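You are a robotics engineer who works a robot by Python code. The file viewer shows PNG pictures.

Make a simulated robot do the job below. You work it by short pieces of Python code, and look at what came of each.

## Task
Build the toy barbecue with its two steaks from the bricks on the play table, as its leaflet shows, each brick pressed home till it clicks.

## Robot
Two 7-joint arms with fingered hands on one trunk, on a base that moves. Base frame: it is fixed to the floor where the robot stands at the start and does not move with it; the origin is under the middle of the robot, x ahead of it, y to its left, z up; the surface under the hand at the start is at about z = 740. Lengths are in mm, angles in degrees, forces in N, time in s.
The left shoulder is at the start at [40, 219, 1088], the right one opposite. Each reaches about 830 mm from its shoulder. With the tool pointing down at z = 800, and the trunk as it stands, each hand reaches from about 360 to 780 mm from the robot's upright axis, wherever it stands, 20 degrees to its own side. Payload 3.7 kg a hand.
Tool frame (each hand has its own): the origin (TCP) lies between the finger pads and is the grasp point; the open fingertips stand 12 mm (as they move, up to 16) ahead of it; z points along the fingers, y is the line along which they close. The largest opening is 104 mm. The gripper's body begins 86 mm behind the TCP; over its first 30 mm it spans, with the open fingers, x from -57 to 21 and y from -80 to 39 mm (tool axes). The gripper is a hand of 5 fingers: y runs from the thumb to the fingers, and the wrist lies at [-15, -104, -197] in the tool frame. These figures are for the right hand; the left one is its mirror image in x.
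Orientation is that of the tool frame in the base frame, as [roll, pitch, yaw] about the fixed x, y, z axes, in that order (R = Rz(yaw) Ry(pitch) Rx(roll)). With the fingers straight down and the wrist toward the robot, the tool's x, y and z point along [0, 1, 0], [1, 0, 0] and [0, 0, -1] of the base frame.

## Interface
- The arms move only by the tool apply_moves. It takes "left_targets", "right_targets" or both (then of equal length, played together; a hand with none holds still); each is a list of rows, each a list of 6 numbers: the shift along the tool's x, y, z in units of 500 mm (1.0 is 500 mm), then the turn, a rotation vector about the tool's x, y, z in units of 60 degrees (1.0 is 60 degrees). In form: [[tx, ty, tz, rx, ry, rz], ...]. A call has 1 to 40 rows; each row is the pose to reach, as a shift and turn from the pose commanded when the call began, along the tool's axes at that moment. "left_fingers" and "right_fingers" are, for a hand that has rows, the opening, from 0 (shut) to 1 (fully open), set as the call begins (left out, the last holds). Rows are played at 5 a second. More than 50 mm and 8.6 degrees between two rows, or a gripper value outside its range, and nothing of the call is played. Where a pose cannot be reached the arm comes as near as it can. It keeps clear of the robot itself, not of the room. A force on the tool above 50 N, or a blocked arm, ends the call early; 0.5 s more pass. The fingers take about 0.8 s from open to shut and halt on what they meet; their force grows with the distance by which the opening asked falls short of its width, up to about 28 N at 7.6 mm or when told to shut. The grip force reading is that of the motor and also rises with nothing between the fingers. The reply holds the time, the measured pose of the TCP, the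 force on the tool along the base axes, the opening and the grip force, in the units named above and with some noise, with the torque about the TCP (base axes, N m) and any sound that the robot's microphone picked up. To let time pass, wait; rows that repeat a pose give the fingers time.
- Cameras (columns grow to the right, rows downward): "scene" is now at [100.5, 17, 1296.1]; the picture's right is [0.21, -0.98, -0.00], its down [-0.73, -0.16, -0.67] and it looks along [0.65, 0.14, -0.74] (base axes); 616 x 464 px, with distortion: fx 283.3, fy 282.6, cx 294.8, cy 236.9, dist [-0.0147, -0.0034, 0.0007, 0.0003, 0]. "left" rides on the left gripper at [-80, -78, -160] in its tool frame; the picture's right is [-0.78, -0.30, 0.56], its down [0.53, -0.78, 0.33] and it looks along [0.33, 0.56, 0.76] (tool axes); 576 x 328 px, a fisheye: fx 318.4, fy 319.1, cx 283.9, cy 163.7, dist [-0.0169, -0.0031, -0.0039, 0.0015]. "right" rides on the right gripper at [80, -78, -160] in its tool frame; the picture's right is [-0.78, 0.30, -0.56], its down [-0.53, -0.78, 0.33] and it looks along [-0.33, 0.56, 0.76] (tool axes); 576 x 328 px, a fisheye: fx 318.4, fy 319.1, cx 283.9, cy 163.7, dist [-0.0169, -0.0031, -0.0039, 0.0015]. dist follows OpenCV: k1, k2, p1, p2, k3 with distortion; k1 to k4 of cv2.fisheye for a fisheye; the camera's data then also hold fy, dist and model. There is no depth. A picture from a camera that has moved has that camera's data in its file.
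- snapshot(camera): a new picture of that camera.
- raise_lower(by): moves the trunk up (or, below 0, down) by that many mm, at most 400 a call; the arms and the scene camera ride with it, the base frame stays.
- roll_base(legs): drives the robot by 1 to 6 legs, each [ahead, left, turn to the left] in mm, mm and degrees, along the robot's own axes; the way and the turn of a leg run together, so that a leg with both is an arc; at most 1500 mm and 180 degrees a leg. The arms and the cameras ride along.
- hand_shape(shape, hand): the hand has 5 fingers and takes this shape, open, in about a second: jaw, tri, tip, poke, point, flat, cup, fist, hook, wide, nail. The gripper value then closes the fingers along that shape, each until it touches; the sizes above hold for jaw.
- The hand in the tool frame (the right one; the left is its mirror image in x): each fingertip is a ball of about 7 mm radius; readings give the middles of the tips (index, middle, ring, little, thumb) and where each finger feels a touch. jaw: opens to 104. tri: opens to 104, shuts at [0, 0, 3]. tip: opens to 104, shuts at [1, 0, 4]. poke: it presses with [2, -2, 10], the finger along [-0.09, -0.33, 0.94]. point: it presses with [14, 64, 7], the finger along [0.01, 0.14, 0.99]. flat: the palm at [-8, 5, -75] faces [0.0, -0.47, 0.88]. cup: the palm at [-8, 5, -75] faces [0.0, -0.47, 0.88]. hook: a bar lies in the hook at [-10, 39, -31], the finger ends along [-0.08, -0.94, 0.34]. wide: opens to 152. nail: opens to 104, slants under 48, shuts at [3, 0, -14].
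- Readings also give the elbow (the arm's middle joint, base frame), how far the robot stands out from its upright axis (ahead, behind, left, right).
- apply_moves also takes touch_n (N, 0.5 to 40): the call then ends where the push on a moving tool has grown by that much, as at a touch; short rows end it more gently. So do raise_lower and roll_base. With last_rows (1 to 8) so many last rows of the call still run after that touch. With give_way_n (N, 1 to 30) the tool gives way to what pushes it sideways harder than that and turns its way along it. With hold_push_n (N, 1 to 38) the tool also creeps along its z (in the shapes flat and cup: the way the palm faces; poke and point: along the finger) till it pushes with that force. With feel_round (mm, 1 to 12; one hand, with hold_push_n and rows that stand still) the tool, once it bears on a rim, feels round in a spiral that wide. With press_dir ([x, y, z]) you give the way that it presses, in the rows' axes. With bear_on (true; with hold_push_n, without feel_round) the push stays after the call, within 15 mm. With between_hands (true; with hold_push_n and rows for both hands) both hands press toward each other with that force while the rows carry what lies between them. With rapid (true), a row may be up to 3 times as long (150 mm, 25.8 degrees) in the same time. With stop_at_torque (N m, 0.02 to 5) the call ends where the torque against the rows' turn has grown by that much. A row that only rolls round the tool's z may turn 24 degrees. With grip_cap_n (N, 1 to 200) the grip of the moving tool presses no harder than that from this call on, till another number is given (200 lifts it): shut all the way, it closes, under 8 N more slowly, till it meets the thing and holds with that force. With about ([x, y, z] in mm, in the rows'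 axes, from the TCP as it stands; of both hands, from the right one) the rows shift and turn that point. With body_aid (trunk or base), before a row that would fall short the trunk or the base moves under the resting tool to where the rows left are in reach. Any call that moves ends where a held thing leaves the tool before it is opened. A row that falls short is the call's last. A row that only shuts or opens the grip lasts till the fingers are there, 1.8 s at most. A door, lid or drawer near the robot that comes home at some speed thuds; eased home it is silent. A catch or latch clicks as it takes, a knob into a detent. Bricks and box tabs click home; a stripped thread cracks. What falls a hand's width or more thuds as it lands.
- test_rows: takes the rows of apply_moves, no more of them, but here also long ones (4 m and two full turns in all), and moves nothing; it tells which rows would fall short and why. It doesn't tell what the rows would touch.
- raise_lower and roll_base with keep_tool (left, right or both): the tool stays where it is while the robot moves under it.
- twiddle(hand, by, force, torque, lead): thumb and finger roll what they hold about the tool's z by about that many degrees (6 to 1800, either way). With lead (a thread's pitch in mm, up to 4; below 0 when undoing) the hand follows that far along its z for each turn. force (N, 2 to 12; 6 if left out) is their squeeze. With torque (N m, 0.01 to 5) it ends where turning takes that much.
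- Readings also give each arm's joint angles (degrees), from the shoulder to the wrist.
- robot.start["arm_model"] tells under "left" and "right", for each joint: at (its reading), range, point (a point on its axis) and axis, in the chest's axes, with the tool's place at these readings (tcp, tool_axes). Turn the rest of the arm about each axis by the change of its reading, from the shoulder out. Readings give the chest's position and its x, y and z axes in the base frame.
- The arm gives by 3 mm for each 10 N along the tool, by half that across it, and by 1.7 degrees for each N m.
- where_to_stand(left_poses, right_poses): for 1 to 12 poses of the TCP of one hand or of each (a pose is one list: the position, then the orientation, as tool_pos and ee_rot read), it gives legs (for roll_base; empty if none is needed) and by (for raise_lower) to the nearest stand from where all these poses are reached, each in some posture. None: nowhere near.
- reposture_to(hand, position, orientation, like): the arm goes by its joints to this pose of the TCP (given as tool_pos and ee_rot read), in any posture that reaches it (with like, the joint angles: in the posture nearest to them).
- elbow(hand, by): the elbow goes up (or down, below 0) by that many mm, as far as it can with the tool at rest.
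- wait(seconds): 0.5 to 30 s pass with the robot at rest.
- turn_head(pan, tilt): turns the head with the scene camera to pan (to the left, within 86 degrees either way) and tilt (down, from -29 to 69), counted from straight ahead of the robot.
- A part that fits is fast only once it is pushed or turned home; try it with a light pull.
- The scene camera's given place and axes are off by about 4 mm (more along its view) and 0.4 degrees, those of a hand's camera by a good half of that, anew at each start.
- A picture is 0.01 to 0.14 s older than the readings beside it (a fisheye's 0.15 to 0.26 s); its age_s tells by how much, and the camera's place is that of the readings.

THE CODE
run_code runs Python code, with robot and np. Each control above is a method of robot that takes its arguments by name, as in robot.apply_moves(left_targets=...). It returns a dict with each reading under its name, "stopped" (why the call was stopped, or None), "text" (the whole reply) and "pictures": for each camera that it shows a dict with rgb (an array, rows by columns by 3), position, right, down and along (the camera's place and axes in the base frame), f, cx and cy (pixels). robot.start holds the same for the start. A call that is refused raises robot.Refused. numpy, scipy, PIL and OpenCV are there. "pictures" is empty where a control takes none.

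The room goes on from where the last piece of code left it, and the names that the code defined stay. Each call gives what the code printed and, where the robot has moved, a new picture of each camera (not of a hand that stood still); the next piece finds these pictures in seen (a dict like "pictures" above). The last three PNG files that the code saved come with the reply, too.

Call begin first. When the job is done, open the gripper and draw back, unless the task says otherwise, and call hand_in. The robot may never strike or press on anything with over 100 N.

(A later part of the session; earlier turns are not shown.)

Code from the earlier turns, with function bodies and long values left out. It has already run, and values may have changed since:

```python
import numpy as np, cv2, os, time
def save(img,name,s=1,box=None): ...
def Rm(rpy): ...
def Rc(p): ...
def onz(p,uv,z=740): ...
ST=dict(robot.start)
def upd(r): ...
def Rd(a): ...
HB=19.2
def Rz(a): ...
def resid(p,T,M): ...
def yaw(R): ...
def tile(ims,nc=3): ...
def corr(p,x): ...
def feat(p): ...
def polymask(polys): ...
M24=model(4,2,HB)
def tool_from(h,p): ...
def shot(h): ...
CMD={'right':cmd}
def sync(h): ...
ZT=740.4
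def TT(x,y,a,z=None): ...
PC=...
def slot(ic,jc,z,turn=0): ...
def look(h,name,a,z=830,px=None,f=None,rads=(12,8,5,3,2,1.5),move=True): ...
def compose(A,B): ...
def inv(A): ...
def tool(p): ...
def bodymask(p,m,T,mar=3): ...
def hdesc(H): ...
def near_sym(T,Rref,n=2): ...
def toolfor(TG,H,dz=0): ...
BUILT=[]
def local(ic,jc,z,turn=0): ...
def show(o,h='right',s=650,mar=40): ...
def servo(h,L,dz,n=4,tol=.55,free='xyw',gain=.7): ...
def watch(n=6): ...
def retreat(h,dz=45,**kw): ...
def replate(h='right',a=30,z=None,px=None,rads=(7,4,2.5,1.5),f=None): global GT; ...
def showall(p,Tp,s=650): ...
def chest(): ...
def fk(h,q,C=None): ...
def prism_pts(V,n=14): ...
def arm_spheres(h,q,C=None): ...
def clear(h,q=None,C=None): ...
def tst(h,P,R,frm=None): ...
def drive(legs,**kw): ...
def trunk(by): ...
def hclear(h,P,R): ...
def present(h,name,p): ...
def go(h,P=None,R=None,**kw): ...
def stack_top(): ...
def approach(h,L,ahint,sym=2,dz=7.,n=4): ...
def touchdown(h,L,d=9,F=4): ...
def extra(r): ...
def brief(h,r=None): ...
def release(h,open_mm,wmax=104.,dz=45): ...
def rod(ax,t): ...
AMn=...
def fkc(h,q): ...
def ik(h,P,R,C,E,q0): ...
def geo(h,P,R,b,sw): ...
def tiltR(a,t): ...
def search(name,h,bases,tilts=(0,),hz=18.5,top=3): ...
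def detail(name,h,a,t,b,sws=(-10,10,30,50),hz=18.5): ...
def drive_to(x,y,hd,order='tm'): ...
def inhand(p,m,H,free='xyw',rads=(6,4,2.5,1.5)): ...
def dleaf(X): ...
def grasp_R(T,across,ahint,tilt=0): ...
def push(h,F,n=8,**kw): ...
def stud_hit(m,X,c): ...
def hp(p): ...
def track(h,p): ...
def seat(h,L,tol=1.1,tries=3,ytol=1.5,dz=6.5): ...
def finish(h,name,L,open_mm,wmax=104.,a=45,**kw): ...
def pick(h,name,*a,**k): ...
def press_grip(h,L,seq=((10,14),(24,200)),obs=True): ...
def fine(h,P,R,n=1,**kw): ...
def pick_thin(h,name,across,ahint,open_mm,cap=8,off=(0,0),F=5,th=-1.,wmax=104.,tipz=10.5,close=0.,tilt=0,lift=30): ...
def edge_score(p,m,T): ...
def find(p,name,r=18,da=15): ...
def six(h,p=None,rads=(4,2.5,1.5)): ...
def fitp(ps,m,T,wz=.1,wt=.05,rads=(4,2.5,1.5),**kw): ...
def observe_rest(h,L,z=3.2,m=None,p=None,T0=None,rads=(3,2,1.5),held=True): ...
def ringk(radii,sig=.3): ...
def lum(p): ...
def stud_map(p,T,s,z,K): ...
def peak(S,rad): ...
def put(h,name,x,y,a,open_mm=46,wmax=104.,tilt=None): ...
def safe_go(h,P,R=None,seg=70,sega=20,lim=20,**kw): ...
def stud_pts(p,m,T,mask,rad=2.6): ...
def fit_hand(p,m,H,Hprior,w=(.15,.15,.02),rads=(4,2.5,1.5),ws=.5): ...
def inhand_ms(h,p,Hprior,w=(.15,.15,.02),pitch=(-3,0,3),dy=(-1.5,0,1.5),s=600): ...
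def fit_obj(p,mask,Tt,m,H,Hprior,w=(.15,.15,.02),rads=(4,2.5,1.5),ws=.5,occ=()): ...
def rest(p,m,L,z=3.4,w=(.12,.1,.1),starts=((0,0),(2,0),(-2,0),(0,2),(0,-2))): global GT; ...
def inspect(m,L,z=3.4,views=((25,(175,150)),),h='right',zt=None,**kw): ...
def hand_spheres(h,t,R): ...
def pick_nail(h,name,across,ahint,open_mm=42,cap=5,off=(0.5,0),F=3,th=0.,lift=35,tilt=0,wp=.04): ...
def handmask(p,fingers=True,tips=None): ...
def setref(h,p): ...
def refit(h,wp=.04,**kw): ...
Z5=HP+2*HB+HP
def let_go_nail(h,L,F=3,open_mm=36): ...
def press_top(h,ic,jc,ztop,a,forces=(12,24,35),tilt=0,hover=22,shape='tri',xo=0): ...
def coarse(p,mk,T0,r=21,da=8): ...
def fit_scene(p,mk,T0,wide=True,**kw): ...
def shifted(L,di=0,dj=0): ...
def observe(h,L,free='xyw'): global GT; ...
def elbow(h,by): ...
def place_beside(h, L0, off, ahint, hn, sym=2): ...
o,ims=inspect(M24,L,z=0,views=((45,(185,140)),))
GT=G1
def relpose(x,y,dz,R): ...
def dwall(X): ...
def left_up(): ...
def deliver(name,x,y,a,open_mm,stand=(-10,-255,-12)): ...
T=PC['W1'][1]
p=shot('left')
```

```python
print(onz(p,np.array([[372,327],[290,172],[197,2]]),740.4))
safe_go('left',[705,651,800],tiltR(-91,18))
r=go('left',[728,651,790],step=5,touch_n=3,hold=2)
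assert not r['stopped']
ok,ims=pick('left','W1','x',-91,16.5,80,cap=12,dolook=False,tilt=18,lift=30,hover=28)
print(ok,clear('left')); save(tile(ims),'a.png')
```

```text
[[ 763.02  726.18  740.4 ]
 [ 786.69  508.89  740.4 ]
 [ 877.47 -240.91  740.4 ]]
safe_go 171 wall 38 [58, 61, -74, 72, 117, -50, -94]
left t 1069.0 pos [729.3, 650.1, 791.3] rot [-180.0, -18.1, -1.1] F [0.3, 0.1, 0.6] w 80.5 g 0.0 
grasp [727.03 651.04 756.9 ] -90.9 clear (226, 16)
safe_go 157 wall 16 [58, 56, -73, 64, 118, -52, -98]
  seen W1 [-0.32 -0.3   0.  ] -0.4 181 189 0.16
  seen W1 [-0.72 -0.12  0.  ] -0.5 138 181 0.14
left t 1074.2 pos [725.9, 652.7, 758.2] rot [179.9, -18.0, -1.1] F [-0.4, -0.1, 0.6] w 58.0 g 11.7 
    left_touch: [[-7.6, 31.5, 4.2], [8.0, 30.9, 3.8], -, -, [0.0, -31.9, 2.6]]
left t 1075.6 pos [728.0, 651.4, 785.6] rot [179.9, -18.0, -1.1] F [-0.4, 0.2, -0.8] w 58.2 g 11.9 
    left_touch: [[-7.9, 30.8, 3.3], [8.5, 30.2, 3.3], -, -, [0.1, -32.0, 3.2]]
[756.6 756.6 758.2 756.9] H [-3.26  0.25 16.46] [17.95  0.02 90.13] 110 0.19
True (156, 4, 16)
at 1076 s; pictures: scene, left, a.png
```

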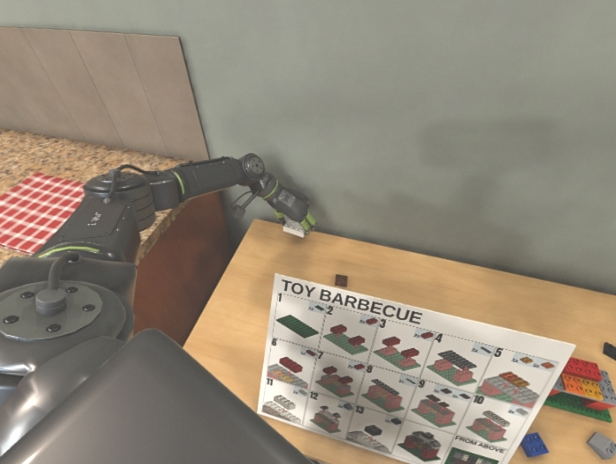

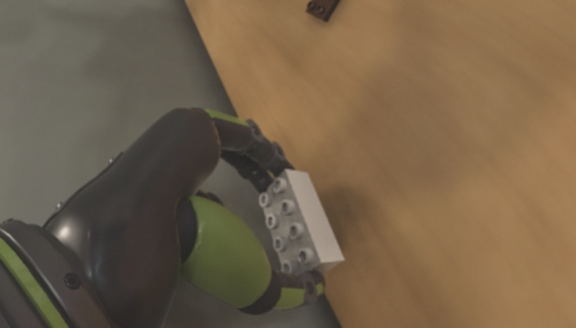

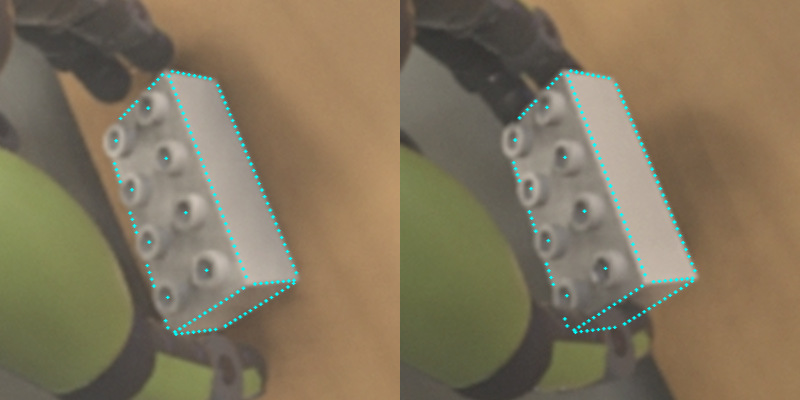

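```python
safe_go('left',[680,655,880]); safe_go('left',[620,680,1050],tiltR(-60,18)); safe_go('left',[560,680,1110],tiltR(-40,18))
drive_to(-10,-265,-12); upd(robot.turn_head(pan=12,tilt=56)); print(CMD['left'][0],clear('left'))
safe_go('left',[515,-250,1040],tiltR(-55,18)); safe_go('left',[512,-305,805],tiltR(-60,18))
```

```text
safe_go 176 wall 64 [64, 70, -72, 86, 114, -55, -83]
safe_go 165 wall 109 [79, 87, -63, 114, 94, -64, -26]
safe_go 193 wall 161 [86, 89, -55, 128, 86, -80, 6]
drive clearance leaflet [113 278] wall [160 457]
base [-6.5, -266.6, -11.7] t 1087.9 None left_touch: [[-8.2, 30.9, 3.2], [8.7, 30.9, 4.0], -, -, [-1.2, -31.8, 3.2]]
[ 442.96    9.42 1110.69] (171, 24, 356)
safe_go 117 wall 317 [82, 42, -68, 113, 62, -81, 19]
safe_go 89 wall 329 [60, 33, -82, 101, 33, -57, 22]
at 1098 s; pictures: scene, right, left
```

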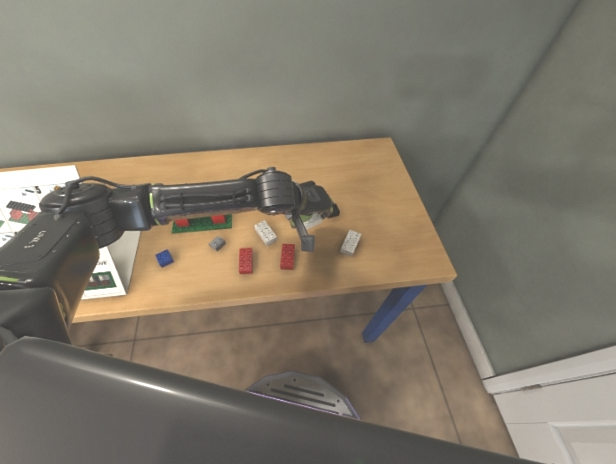

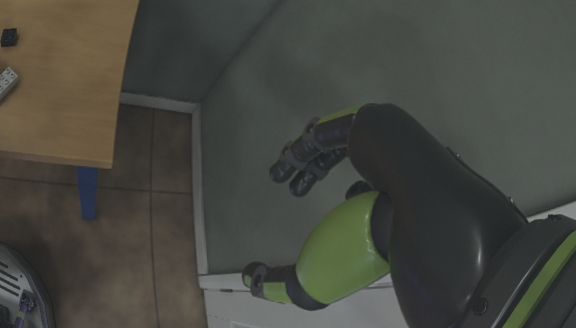

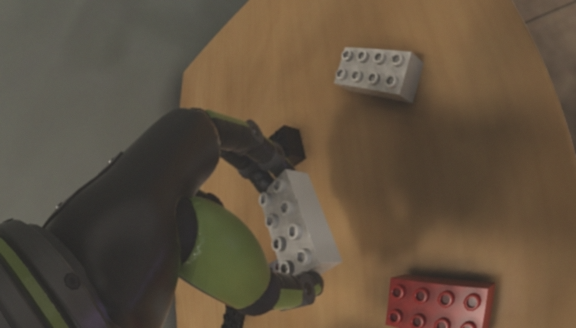

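```python
im=put('left','W1',512,-305,-60,76); print(PC['W1'][1][0],yaw(PC['W1'][1][1]),clear('left'))
save(im,'a.png')
safe_go('left',[510,-260,960],tiltR(-50,10)); safe_go('left',[490,-120,1100],Rd(-25)); safe_go('left',[420,70,1120],Rd(-10))
p=shot('scene'); save(p['rgb'],'sc.png',2)
```

```text
safe_go 91 wall 332 [59, 33, -82, 101, 33, -57, 22]
left t 1102.7 pos [511.6, -304.6, 757.2] rot [-179.9, -17.9, 29.9] F [0.1, 0.0, 0.8] w 57.4 g 11.9 TOUCH
    left_touch: [[-8.2, 31.0, 3.4], [8.6, 31.2, 3.0], -, -, [0.0, -33.3, 3.4]]
  seen W1 [-0.06 -1.33  0.  ] 0.1 182 191 0.11
[ 511.6 -305.1  740.4] 120.13671199450668 (91, 8, 332)
safe_go 88 wall 318 [72, 42, -68, 112, 55, -74, 26]
safe_go 112 wall 312 [82, 62, -53, 118, 76, -89, 38]
safe_go 132 wall 361 [80, 100, -48, 122, 93, -83, 27]
at 1116 s; pictures: scene, left, a.png, sc.png
```

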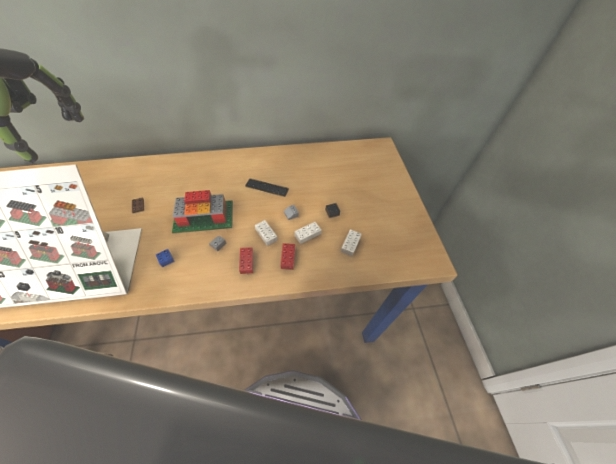

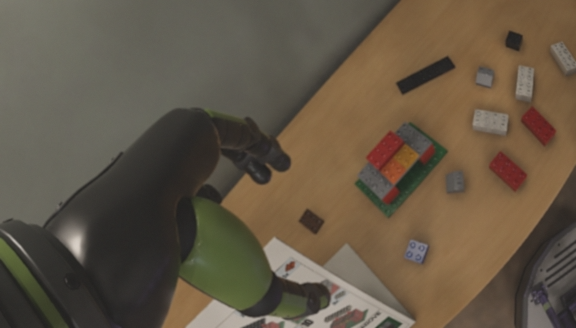

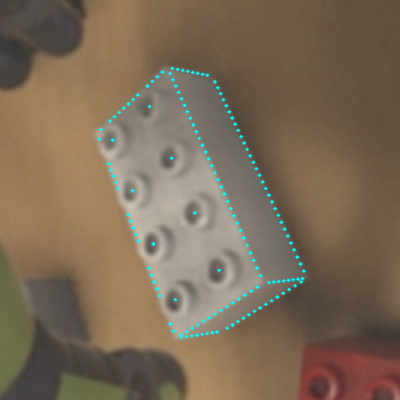

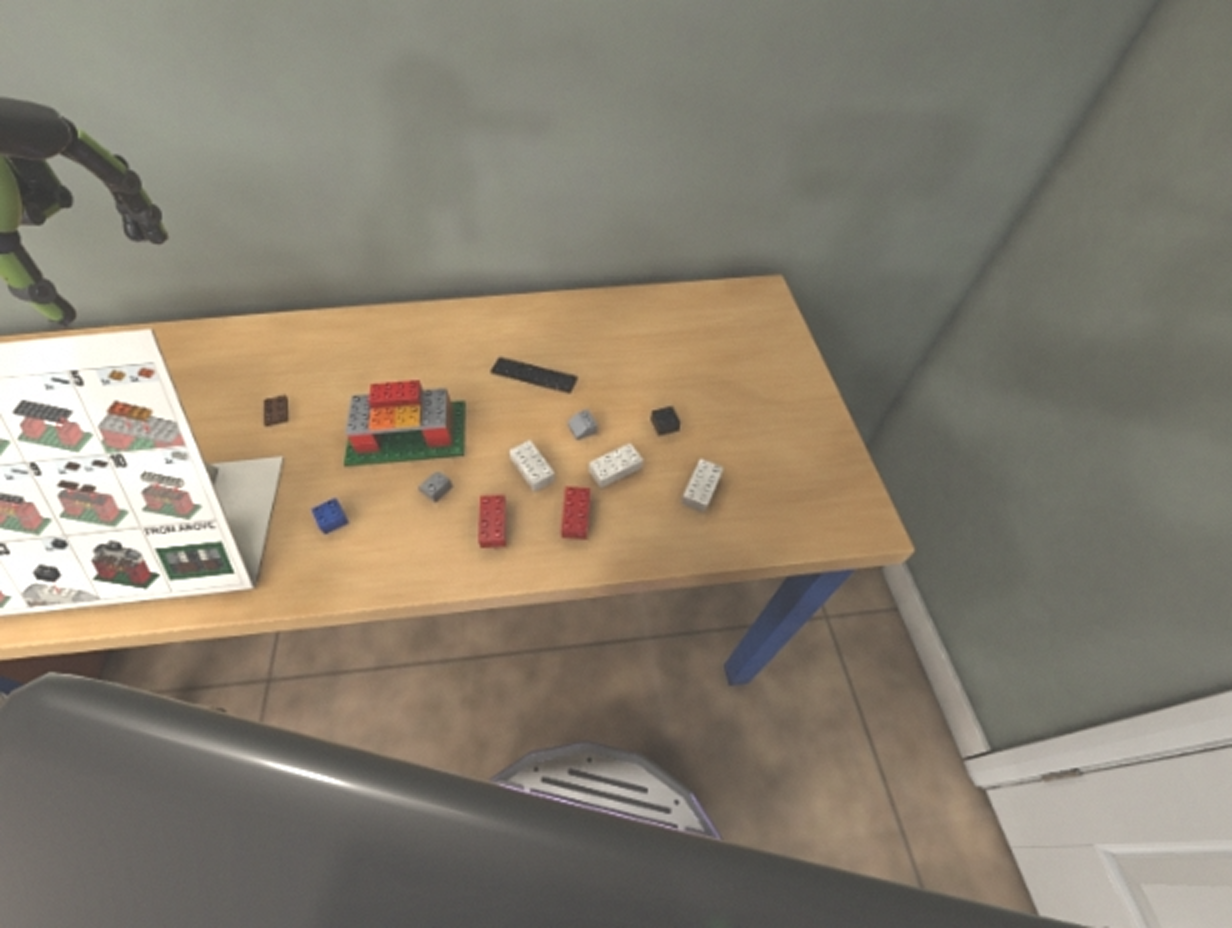

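```python
safe_go('left',*relpose(330,520,30,Rz(30)@Rm([0,-20,0])@Rd(0)))
safe_go('left',*relpose(230,640,100,Rz(55)@Rm([0,-35,0])@Rd(0)))
drive_to(20,20,0); upd(robot.turn_head(pan=-8,tilt=56))
print(CMD['right'][0],clear('right'),clear('left'),ST['right_shape'],chest()[0])
safe_go('right',[480,-220,950],Rd(15))
p,Tp=replate(a=25); save(showall(p,Tp),'a.png')
```

```text
safe_go 163 wall 372 [85, 111, -46, 124, 75, -79, 42]
safe_go 230 wall 447 [90, 124, -46, 121, 59, -79, 45]
drive clearance leaflet [287 486] wall [410 480]
base [21.0, 17.4, -0.0] t 1125.3 None 
[ 363.19 -415.65 1114.8 ] (489, 0, 482) (320, 25, 410) tri [  18.8   19.4 1168.3]
safe_go 306 wall 336 [-43, 128, 26, 122, 62, -33, 66]
right t 1134.5 pos [546.4, -128.4, 877.5] rot [-179.9, -0.2, 113.4] F [0.3, -0.5, 0.8] w 51.6 g 0.1 
    right hand out of reach, approached as far as the arm can: row 6 (row 6: joint 1, 2 at its end (1 is at the shoulder); short by 30.0 mm and 2.0 degrees)
plate [566.81 -16.31 740.76] -82.35 {'n': (862, 26), 'med': (0.2, [0.0, 0.6])} shift [-1.57  0.01]
at 1135 s; pictures: scene, right, left, a.png
```

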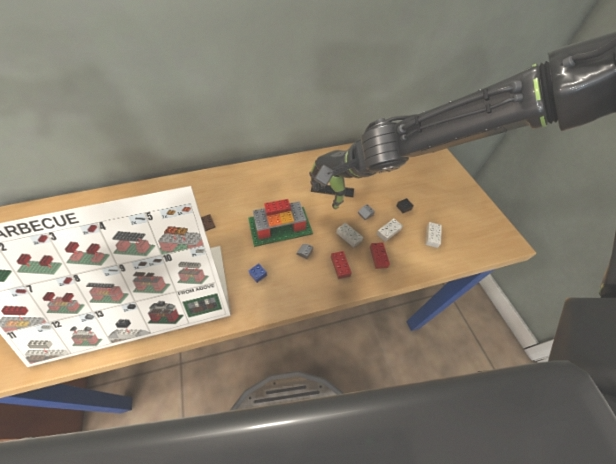

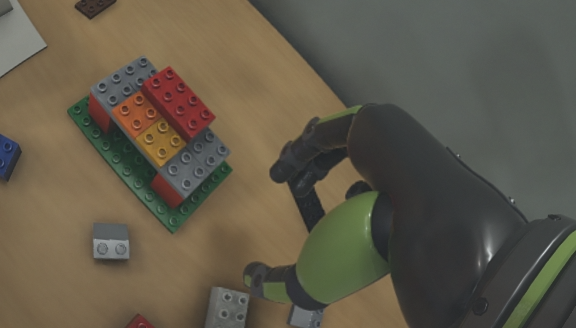

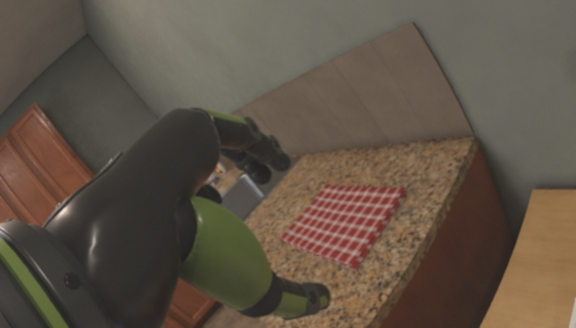

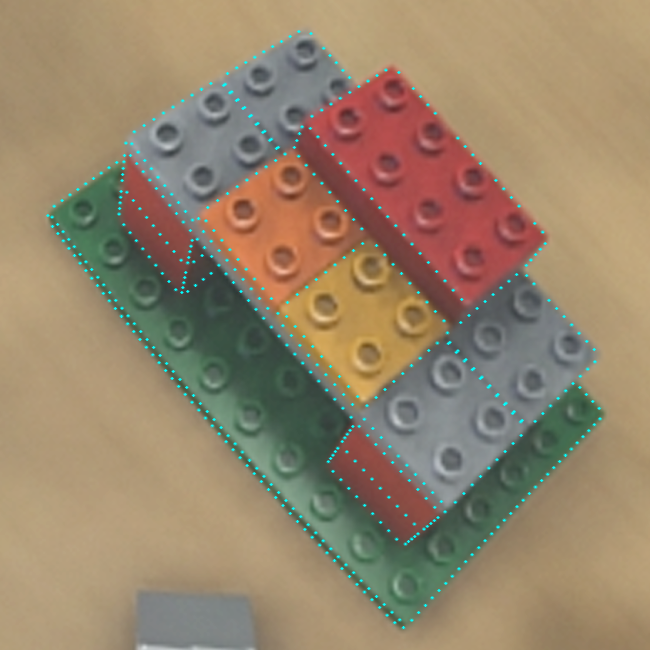

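```python
print(ST['right_elbow'],ST['right_joint angles'])
go('right',[500,-180,960],Rd(15),hold=2)
r=upd(robot.reposture_to(hand='right',position=[500,-180,960],orientation=[180,0,105],like=[75,50,-75,115,60,-70,30])); sync('right')
print(r['stopped'],extra(r),ST['right_elbow'],ST['right_joint angles'],CMD['right'][0],clear('right'))
```

```text
[315.4, -362.7, 1262.8] [-66.8, 146.4, 38.5, 104.4, 54.0, -25.9, 74.1]
right t 1136.0 pos [499.4, -179.1, 957.6] rot [-180.0, 0.0, 104.8] F [0.0, -0.4, 0.4] w 51.6 g 0.0 
None  [235.4, -458.3, 1111.3] [70.0, 58.2, -67.3, 119.5, 57.8, -72.9, 45.5] [ 499.83 -180.21  961.11] (265, 18, 311)
at 1140 s; pictures: scene, right
```

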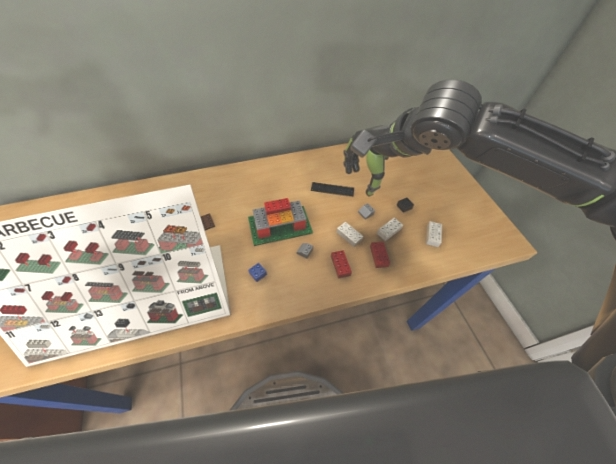

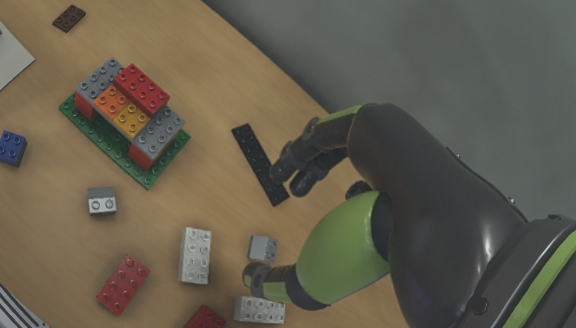

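```python
p=shot('right'); ims=[find(p,n,r=9,da=5) for n in('R1','W2')]
safe_go('right',[440,-160,850],Rd(5),f=80/104)
ok,im2=pick('right','R1','x',5,17.5,80,cap=12,dolook=False,lift=60)
print(ok,clear('right')); save(tile([cv2.resize(i,(400,400)) for i in ims+im2],2),'a.png')
```

```text
find R1 [ 424.65 -154.07  740.4 ] -174.7 0.42 143 0.16
find W2 [ 509.17 -196.62  740.4 ] 34.1 0.43 183 0.14
safe_go 219 wall 371 [53, 57, -74, 129, 31, -75, 69]
grasp [ 424.65 -154.07  757.9 ] 5.3 clear (196, 383)
safe_go 204 wall 386 [45, 54, -79, 125, 19, -70, 73]
  seen R1 [0.12 2.37 0.  ] -0.2 200 210 0.15
  seen R1 [0.79 0.84 0.  ] -0.1 171 207 0.07
right t 1147.7 pos [425.2, -151.5, 757.3] rot [180.0, 0.3, 95.3] F [-0.7, 0.0, 0.2] w 56.9 g 11.9 
    right_touch: [[8.3, 30.5, 4.2], [-8.0, 30.3, 3.6], -, -, [-0.2, -34.0, 3.3]]
right t 1149.9 pos [425.6, -151.2, 816.9] rot [-179.7, 0.2, 95.4] F [0.3, 0.5, 0.3] w 57.0 g 11.6 
    right_touch: [[8.3, 29.7, 4.2], [-8.6, 29.1, 4.5], -, -, [0.2, -34.3, 3.4]]
[757.1 757.5 757.3 757.9] H [-0.28 -1.71 17.05] [-0.2  -0.22 89.55] 155 0.17
True (208, 18, 385)
at 1150 s; pictures: scene, right, a.png
```

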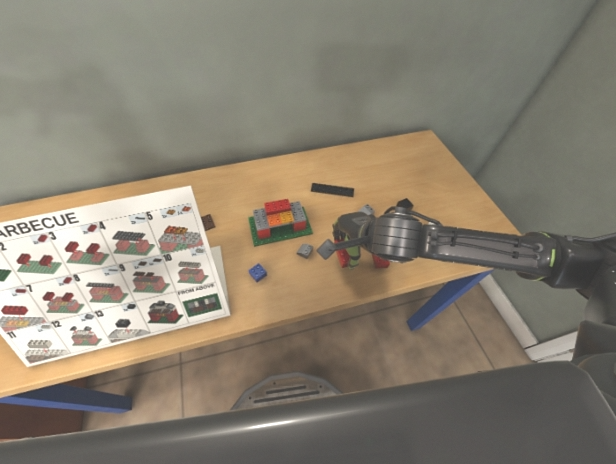

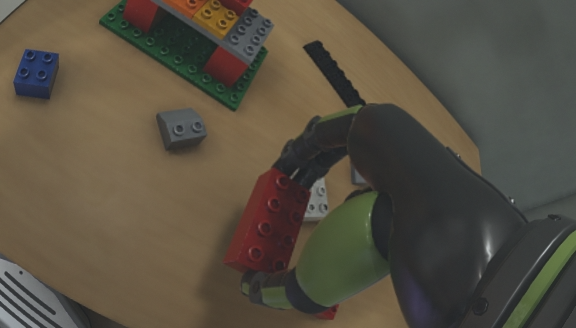

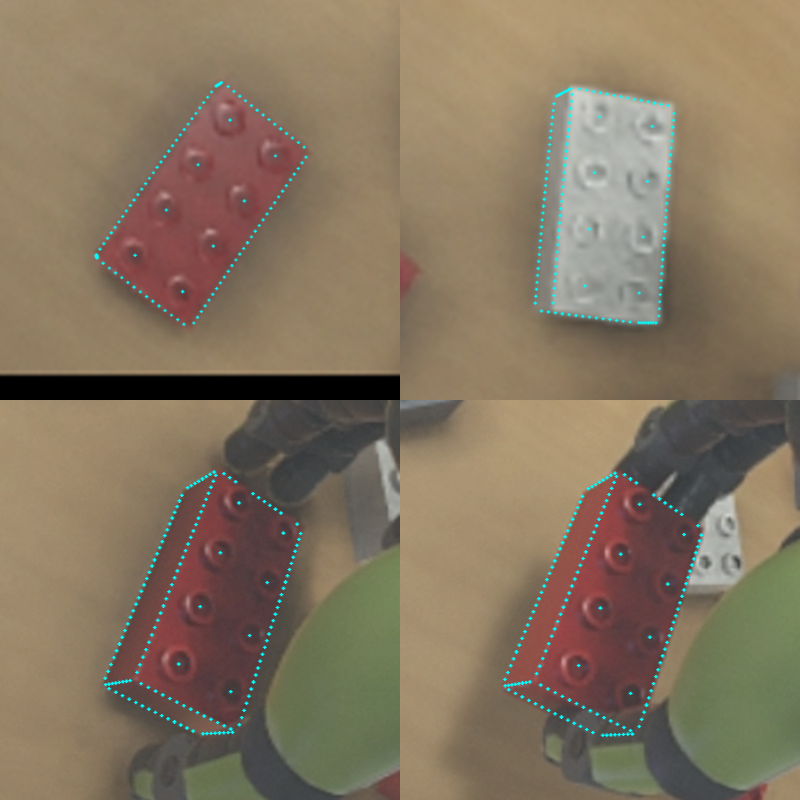

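```python
L,o=place_beside('right',local(1.5,2.5,Z5,90),(-2.0,0),7,19.2)
print(clear('right'),o['d'],o['rv']); save(show(o),'a.png')
```

```text
target [561.74  33.81 808.65] [179.78   0.2   98.09] (7, 225)
Traceback (most recent call last):
  File "code131", line 1, in <module>
    L,o=place_beside('right',local(1.5,2.5,Z5,90),(-2.0,0),7,19.2)
        ~~~~~~~~~~~~^^^^^^^^^^^^^^^^^^^^^^^^^^^^^^^^^^^^^^^^^^^^^^
  File "code99", line 6, in place_beside
    L1,o=approach(h,shifted(L0,*off),ahint,sym=sym,dz=hn+3,n=3); L=shifted(L1,-off[0],-off[1])
         ~~~~~~~~^^^^^^^^^^^^^^^^^^^^^^^^^^^^^^^^^^^^^^^^^^^^^^
  File "code44", line 14, in approach
    go(h,np.r_[P[:2],zs],R,astep=5,step=25,q=True)
    ~~^^^^^^^^^^^^^^^^^^^^^^^^^^^^^^^^^^^^^^^^^^^^
  File "code44", line 6, in go
    if cl[1:,0].min()<min(LIM[0],cl[0,0]-1) or cl[1:,1].min()<min(LIM[1],cl[0,1]-1): raise RuntimeError(f'clearance {cl.tolist()} for {P_}')
                                                                                     ^^^^^^^^^^^^^^^^^^^^^^^^^^^^^^^^^^^^^^^^^^^^^^^^^^^^^^^
RuntimeError: clearance [[216, 383], [195, 367], [174, 351], [153, 336], [132, 320], [111, 304], [90, 288], [69, 272], [48, 257], [27, 241], [8, 225]] for [561.74  33.81 853.25]
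at 1151 s; pictures: scene, right
```

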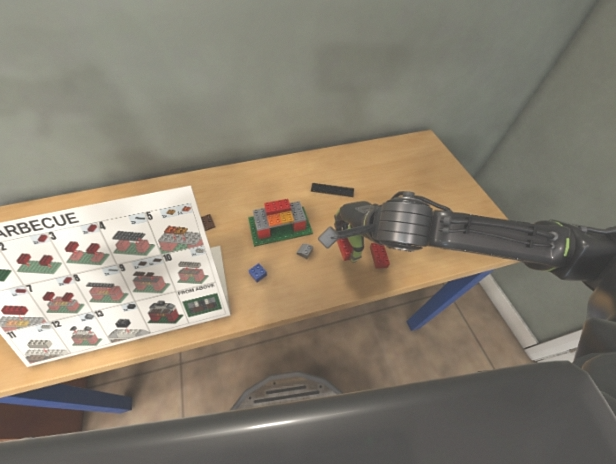

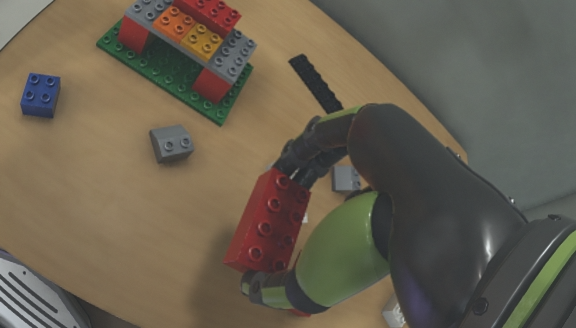

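```python
L,o=place_beside('right',local(7.5,2.5,Z5,90),(2.0,0),7,19.2)
print(clear('right'),o['d'],o['rv']); save(show(o),'a.png')
```

```text
target [575.05 -65.3  808.65] [179.78   0.2   98.09] (107, 223)
  err [ 0.4   0.53 29.26] yaw 0.0 ncc 0.73 | plate [566.1 -14.9 741. ] -83.0 (760, 26) 0.25
  err [ 0.88 -0.24 22.28] yaw 0.9 ncc 0.81 | plate [568.  -15.8 740.4] -82.9 (785, 26) 0.2
  err [-0.23  0.26 21.78] yaw 0.5 ncc 0.81 | plate [567.7 -15.7 741.2] -83.0 (748, 25) 0.23
  err [1.08 0.08 5.53] yaw -0.3 ncc 0.76 | plate [567.3 -17.5 740.8] -82.9 (689, 26) 0.25
  err [0.28 0.5  6.51] yaw -0.1 ncc 0.77 | plate [566.6 -15.8 741.4] -83.0 (697, 26) 0.26
  err [ 0.59 -0.09  5.78] yaw 0.2 ncc 0.79 | plate [567.4 -16.6 741.2] -83.0 (704, 26) 0.28
  err [-0.1  -0.29  4.32] yaw 0.2 ncc 0.79 | plate [567.4 -15.7 740.7] -82.9 (676, 26) 0.22
right t 1162.2 pos [574.8, -62.7, 812.5] rot [179.8, 0.5, 97.5] F [-1.0, -0.1, 0.4] w 56.8 g 12.2 TOUCH
    right_touch: [[9.3, 30.1, 4.0], [-8.5, 29.0, 4.0], -, -, [-0.5, -33.5, 3.0]]
  err [ 0.86 -0.44  2.49] yaw 0.2 ncc 0.80 | plate [568.  -16.1 741.2] -82.8 (680, 26) 0.24
(103, 18, 224) [-0.33 -0.91  2.49] [-0.22  0.03  0.19]
at 1162 s; pictures: scene, right, a.png
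```

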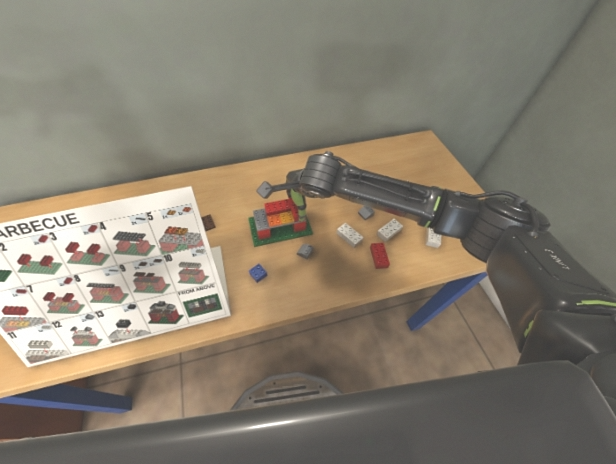

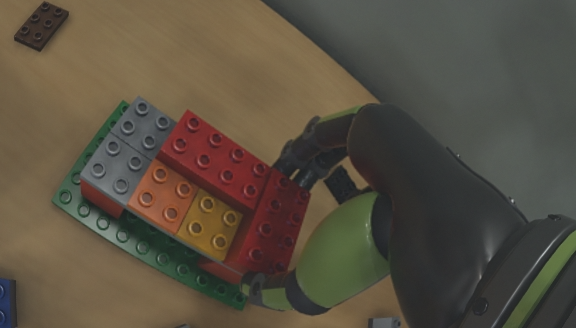

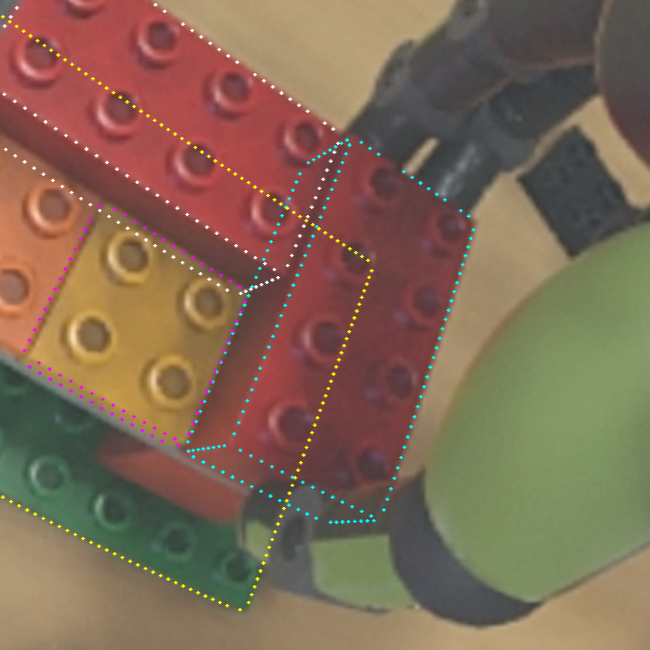

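```python
ck=press_grip('right',L); print(ck); o=observe('right',L); save(show(o),'a.png')
```

```text
push 10 z [574.3, -63.4, 810.2] 810.8 F [-0.7, -0.8, 9.7] T [-0.02, 0.07, -0.04]  right_touch: [[8.4, 29.8, 4.3], [-7.9, 29.4, 3.5], -, -, [0.4, -33.9, 3.0]]
  err [1.02 0.5  1.56] yaw -0.2 ncc 0.77 | plate [566.5 -16.5 741. ] -82.9 (683, 26) 0.24
 push 24 z [575.9, -63.1, 809.8] 809.5 F [-1.7, -1.8, 23.1] T [0.01, 0.19, -0.03]  right_touch: [[9.3, 29.0, 2.6], [-8.9, 28.4, 2.5], -, -, [-0.3, -34.6, 2.7]]
  err [1.73 1.25 0.1 ] yaw -0.1 ncc 0.82 | plate [568.  -15.3 741.1] -82.9 (701, 26) 0.2
False
  err [1.72 1.27 0.07] yaw -0.1 ncc 0.82 | plate [568.  -15.3 741.1] -82.9 (692, 26) 0.2
at 1166 s; pictures: scene, right, a.png
```

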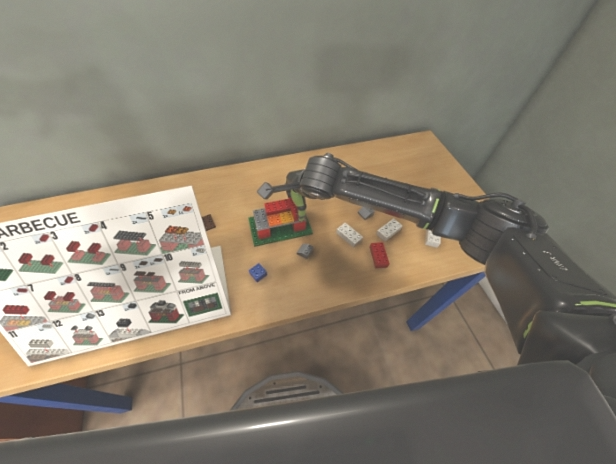

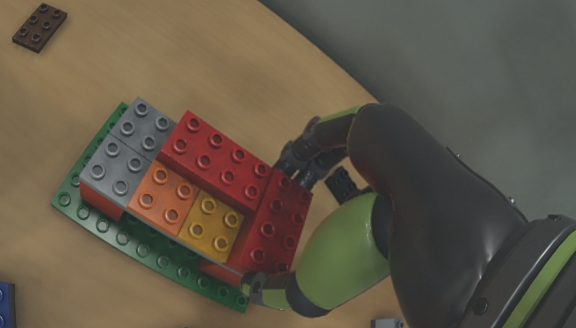

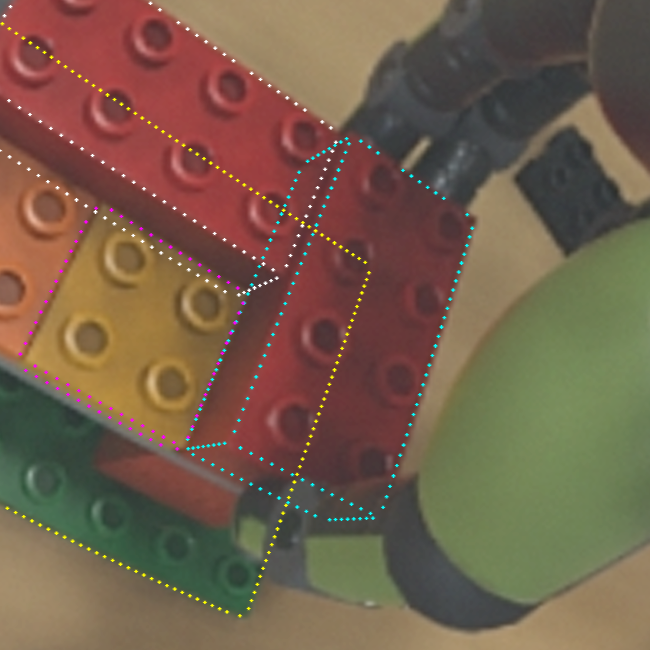

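```python
release('right',78,dz=35)
o,ims=inspect(M24,L,z=2.5,views=((15,(175,150)),)); save(ims[0],'a.png')
```

```text
push 2 z [575.1, -63.2, 809.5] 810.1 F [0.6, -0.1, 2.9] T [-0.01, 0.0, -0.01]  right_touch: [[9.3, 29.0, 3.1], [-7.7, 28.9, 4.0], -, -, [0.4, -34.8, 3.2]]
  rest [-0.84 -1.34  3.36] rot [ 0.12 -0.27  0.05] {'n': 155, 'med': 0.16, 'studs': 8, 'se': 0.28} | plate [566.64 -16.69 740.87] -82.89 (0.17, [-0.0, 0.6])
at 1172 s; pictures: scene, right, a.png
```

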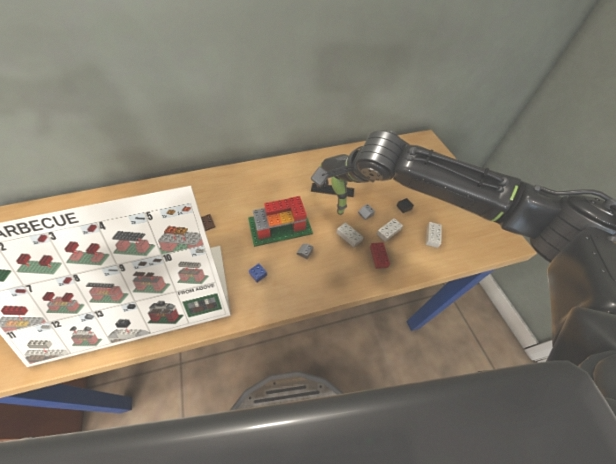

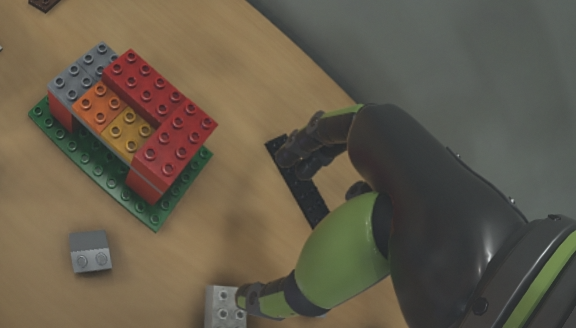

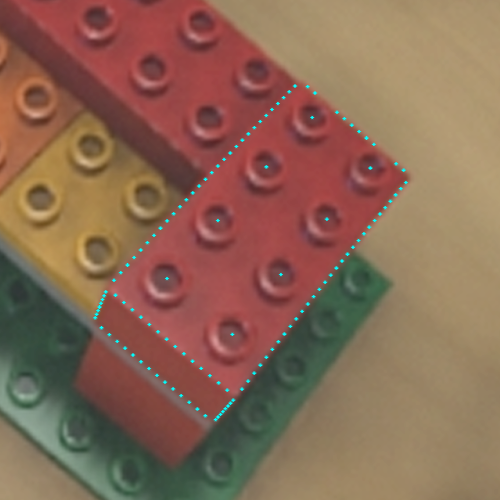

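```python
n=press_top('right',7.5,2.5,Z5+HB,7,forces=(15,26,36),xo=1.5); print('clicks',n)
```

```text
right t 1180.1 pos [572.5, -65.6, 830.9] rot [179.8, 0.1, 97.2] F [-0.3, 0.7, 0.8] w 0.0 g 28.0 TOUCH
  touch at [ 1.28 -0.63  5.53]
 push 15 z [575.3, -66.8, 828.5] 829.3 F [0.3, -2.9, 14.3] T [0.14, -0.03, 0.04]  
 push 26 z [575.3, -64.6, 822.9] 821.5 F [-4.5, -2.3, 26.9] T [-0.09, -0.01, 0.06]  heard: click
 push 3 z [573.3, -65.7, 823.6] 824.0 F [-1.3, -0.6, 2.8] T [0.03, 0.03, -0.03]  
clicks 1
at 1187 s; pictures: scene, right
```

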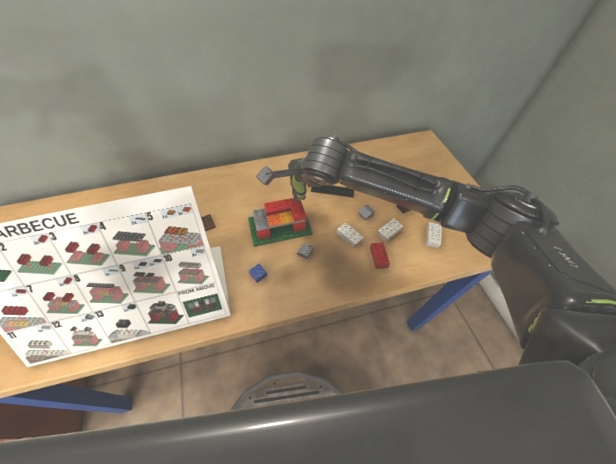

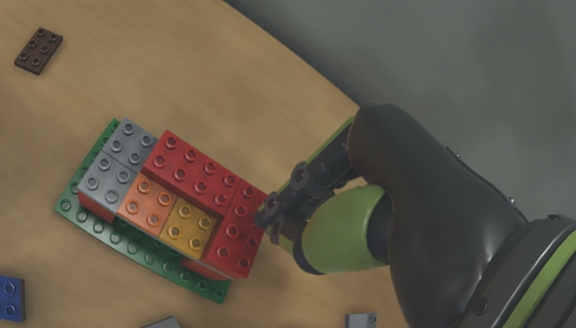

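```python
BUILT.append(('R1',M24,L))
go('right',CMD['right'][0]+[0,0,10],q=True); go('right',f=82/104,hold=4,q=True)
p=shot('right'); Tp,inf=fit_scene(p,handmask(p),GT); GT=(np.r_[Tp[0][:2],ZT],Tp[1]); print(GT[0],yaw(GT[1]),inf)
a=yaw(GT[1])+90; X=slot(7.5,2.5,Z5+12)[0]
fine('right',X+[0,0,38],Rd(a)); r=go('right',CMD['right'][0]-[0,0,38],step=5,touch_n=3,hold=2); assert not r['stopped']
go('right',f=0,grip_cap_n=8,hold=4)
r=go('right',CMD['right'][0]+[4,-30,0],step=3,hold=2,touch_n=6)
go('right',f=80/104,hold=4,q=True); retreat('right',45,q=True)
GT=(GT[0]+[4,-30,0],GT[1]); p,Tp=replate(a=20); save(showall(p,Tp),'a.png')
```

```text
[567.35 -14.75 740.4 ] -82.95536271583379 {'n': (872, 26), 'med': (0.23, [-0.1, 0.3])}
right t 1193.5 pos [573.5, -62.3, 804.6] rot [179.8, 0.1, 97.4] F [-0.2, -0.2, 0.4] w 82.2 g 0.1 
right t 1196.3 pos [573.1, -62.5, 804.8] rot [179.8, 0.1, 97.3] F [0.6, 0.3, -0.5] w 59.1 g 7.4 
    right_touch: [[8.3, 30.2, 4.3], [-8.9, 30.1, 4.6], -, -, [0.0, -34.7, 3.3]]
right t 1199.1 pos [577.1, -90.8, 804.0] rot [179.8, 0.2, 97.3] F [0.6, 0.9, 2.0] w 58.1 g 7.8 
    right_touch: [[9.2, 29.9, 4.1], [-8.9, 30.2, 4.2], -, -, [-0.1, -34.2, 3.5]]
plate [569.67 -45.46 740.6 ] -84.08 {'n': (897, 26), 'med': (0.2, [-0.0, 0.6])} shift [-1.68 -0.71]
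at 1204 s; pictures: scene, right, a.png
```

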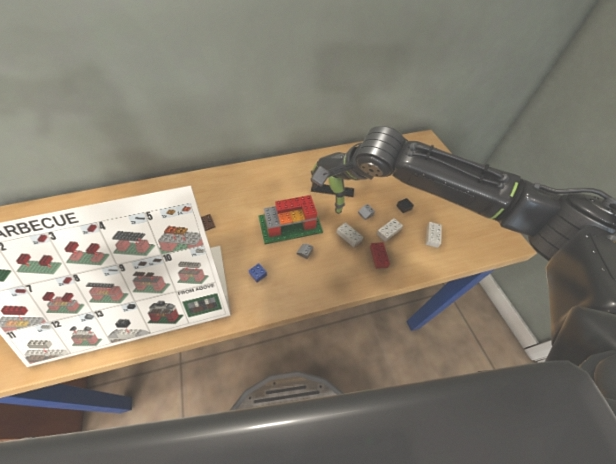

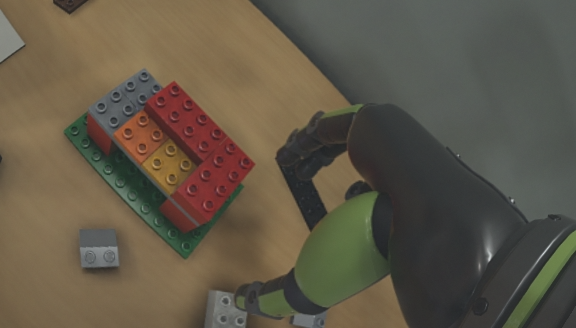

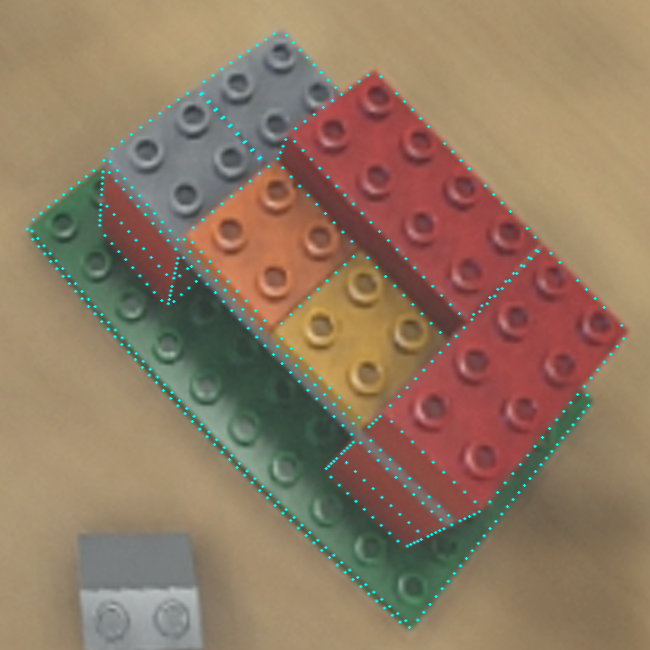

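```python
safe_go('right',[445,-255,850],Rd(-3),f=80/104)
ok,ims=pick('right','R6','x',-3,17.5,80,cap=12,dolook=False,lift=60)
print(ok,clear('right')); save(tile(ims),'a.png')
```

```text
safe_go 226 wall 380 [46, 70, -67, 126, 34, -66, 67]
grasp [ 439.37 -254.07  757.9 ] -3.5 clear (275, 383)
safe_go 279 wall 385 [40, 67, -72, 121, 24, -60, 72]
  seen R6 [0.17 0.2  0.  ] 0.5 188 210 0.13
  seen R6 [-1.49 -0.51  0.  ] 0.5 169 207 0.1
right t 1212.8 pos [440.1, -254.6, 758.2] rot [-179.7, 0.2, 87.1] F [1.0, -0.7, 0.0] w 57.3 g 12.4 
    right_touch: [[8.7, 30.3, 3.1], [-9.6, 31.4, 3.8], -, -, [0.1, -33.4, 3.0]]
right t 1215.1 pos [440.3, -256.0, 818.1] rot [-179.7, 0.2, 87.1] F [-0.2, 0.4, -0.9] w 56.9 g 12.3 
    right_touch: [[9.2, 31.0, 3.9], [-9.1, 30.0, 4.1], -, -, [0.7, -33.7, 2.9]]
[758.4 758.2 758.2 757.9] H [ 0.53 -1.49 17.76] [  0.09  -0.2  -90.88] 158 0.15
True (287, 18, 383)
at 1215 s; pictures: scene, right, a.png
```

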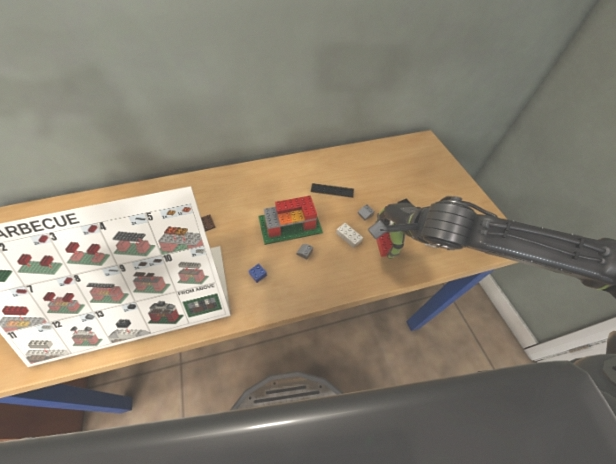

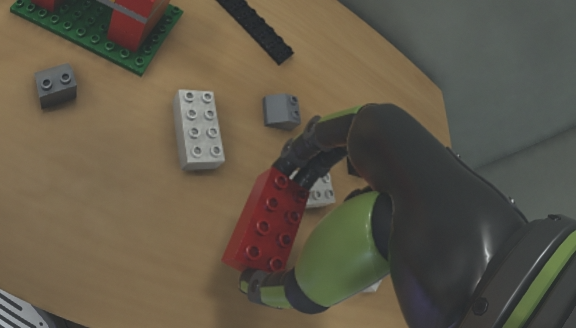

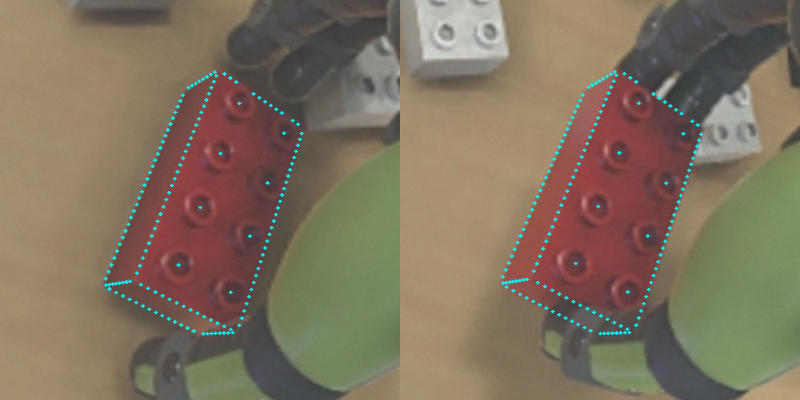

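```python
L,o=place_beside('right',local(1.5,2.5,Z5,90),(-2.0,0),7,19.2)
print(clear('right'),o['d'],o['rv']); save(show(o),'a.png')
```

```text
target [566.11   3.96 809.36] [-179.8     0.09   96.8 ] (36, 224)
   coarse shift [0.  1.5] 2.5
  err [ 0.35  0.97 32.11] yaw 1.2 ncc 0.74 | plate [567.6 -43.8 740.8] -84.1 (443, 4) 0.16
  err [ 1.1  -0.15 21.65] yaw 0.6 ncc 0.66 | plate [569.2 -44.7 740.9] -84.0 (438, 9) 0.15
  err [ 1.53  0.23 22.11] yaw 0.8 ncc 0.73 | plate [569.6 -44.4 740.7] -84.2 (451, 6) 0.17
   coarse shift [1.5 0. ] 2.5
  err [-0.65  0.19 21.35] yaw -0.2 ncc 0.65 | plate [569.1 -43.8 740.5] -84.1 (451, 5) 0.18
  err [-2.31  0.4   5.04] yaw -0.6 ncc 0.62 | plate [568.  -44.3 740.9] -84.1 (377, 7) 0.19
   coarse shift [4.5 0. ] 2.5
  err [-0.17  0.07  5.38] yaw -0.1 ncc 0.60 | plate [569.8 -44.1 740.7] -83.9 (416, 5) 0.2
right t 1228.2 pos [565.2, 6.1, 813.5] rot [-179.4, -0.1, 95.0] F [0.2, -0.3, 1.1] w 56.4 g 12.7 TOUCH
    right_touch: [[8.9, 31.6, 4.3], [-9.1, 30.7, 4.6], -, -, [-0.3, -33.2, 2.6]]
   coarse shift [ 0.  -1.5] 2.5
  err [-1.93  0.02  3.41] yaw -0.7 ncc 0.66 | plate [569.3 -45.  740.9] -83.0 (309, 6) 0.32
(32, 18, 226) [-0.22  1.92  3.41] [ 0.15  0.37 -0.68]
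at 1228 s; pictures: scene, right, a.png
```

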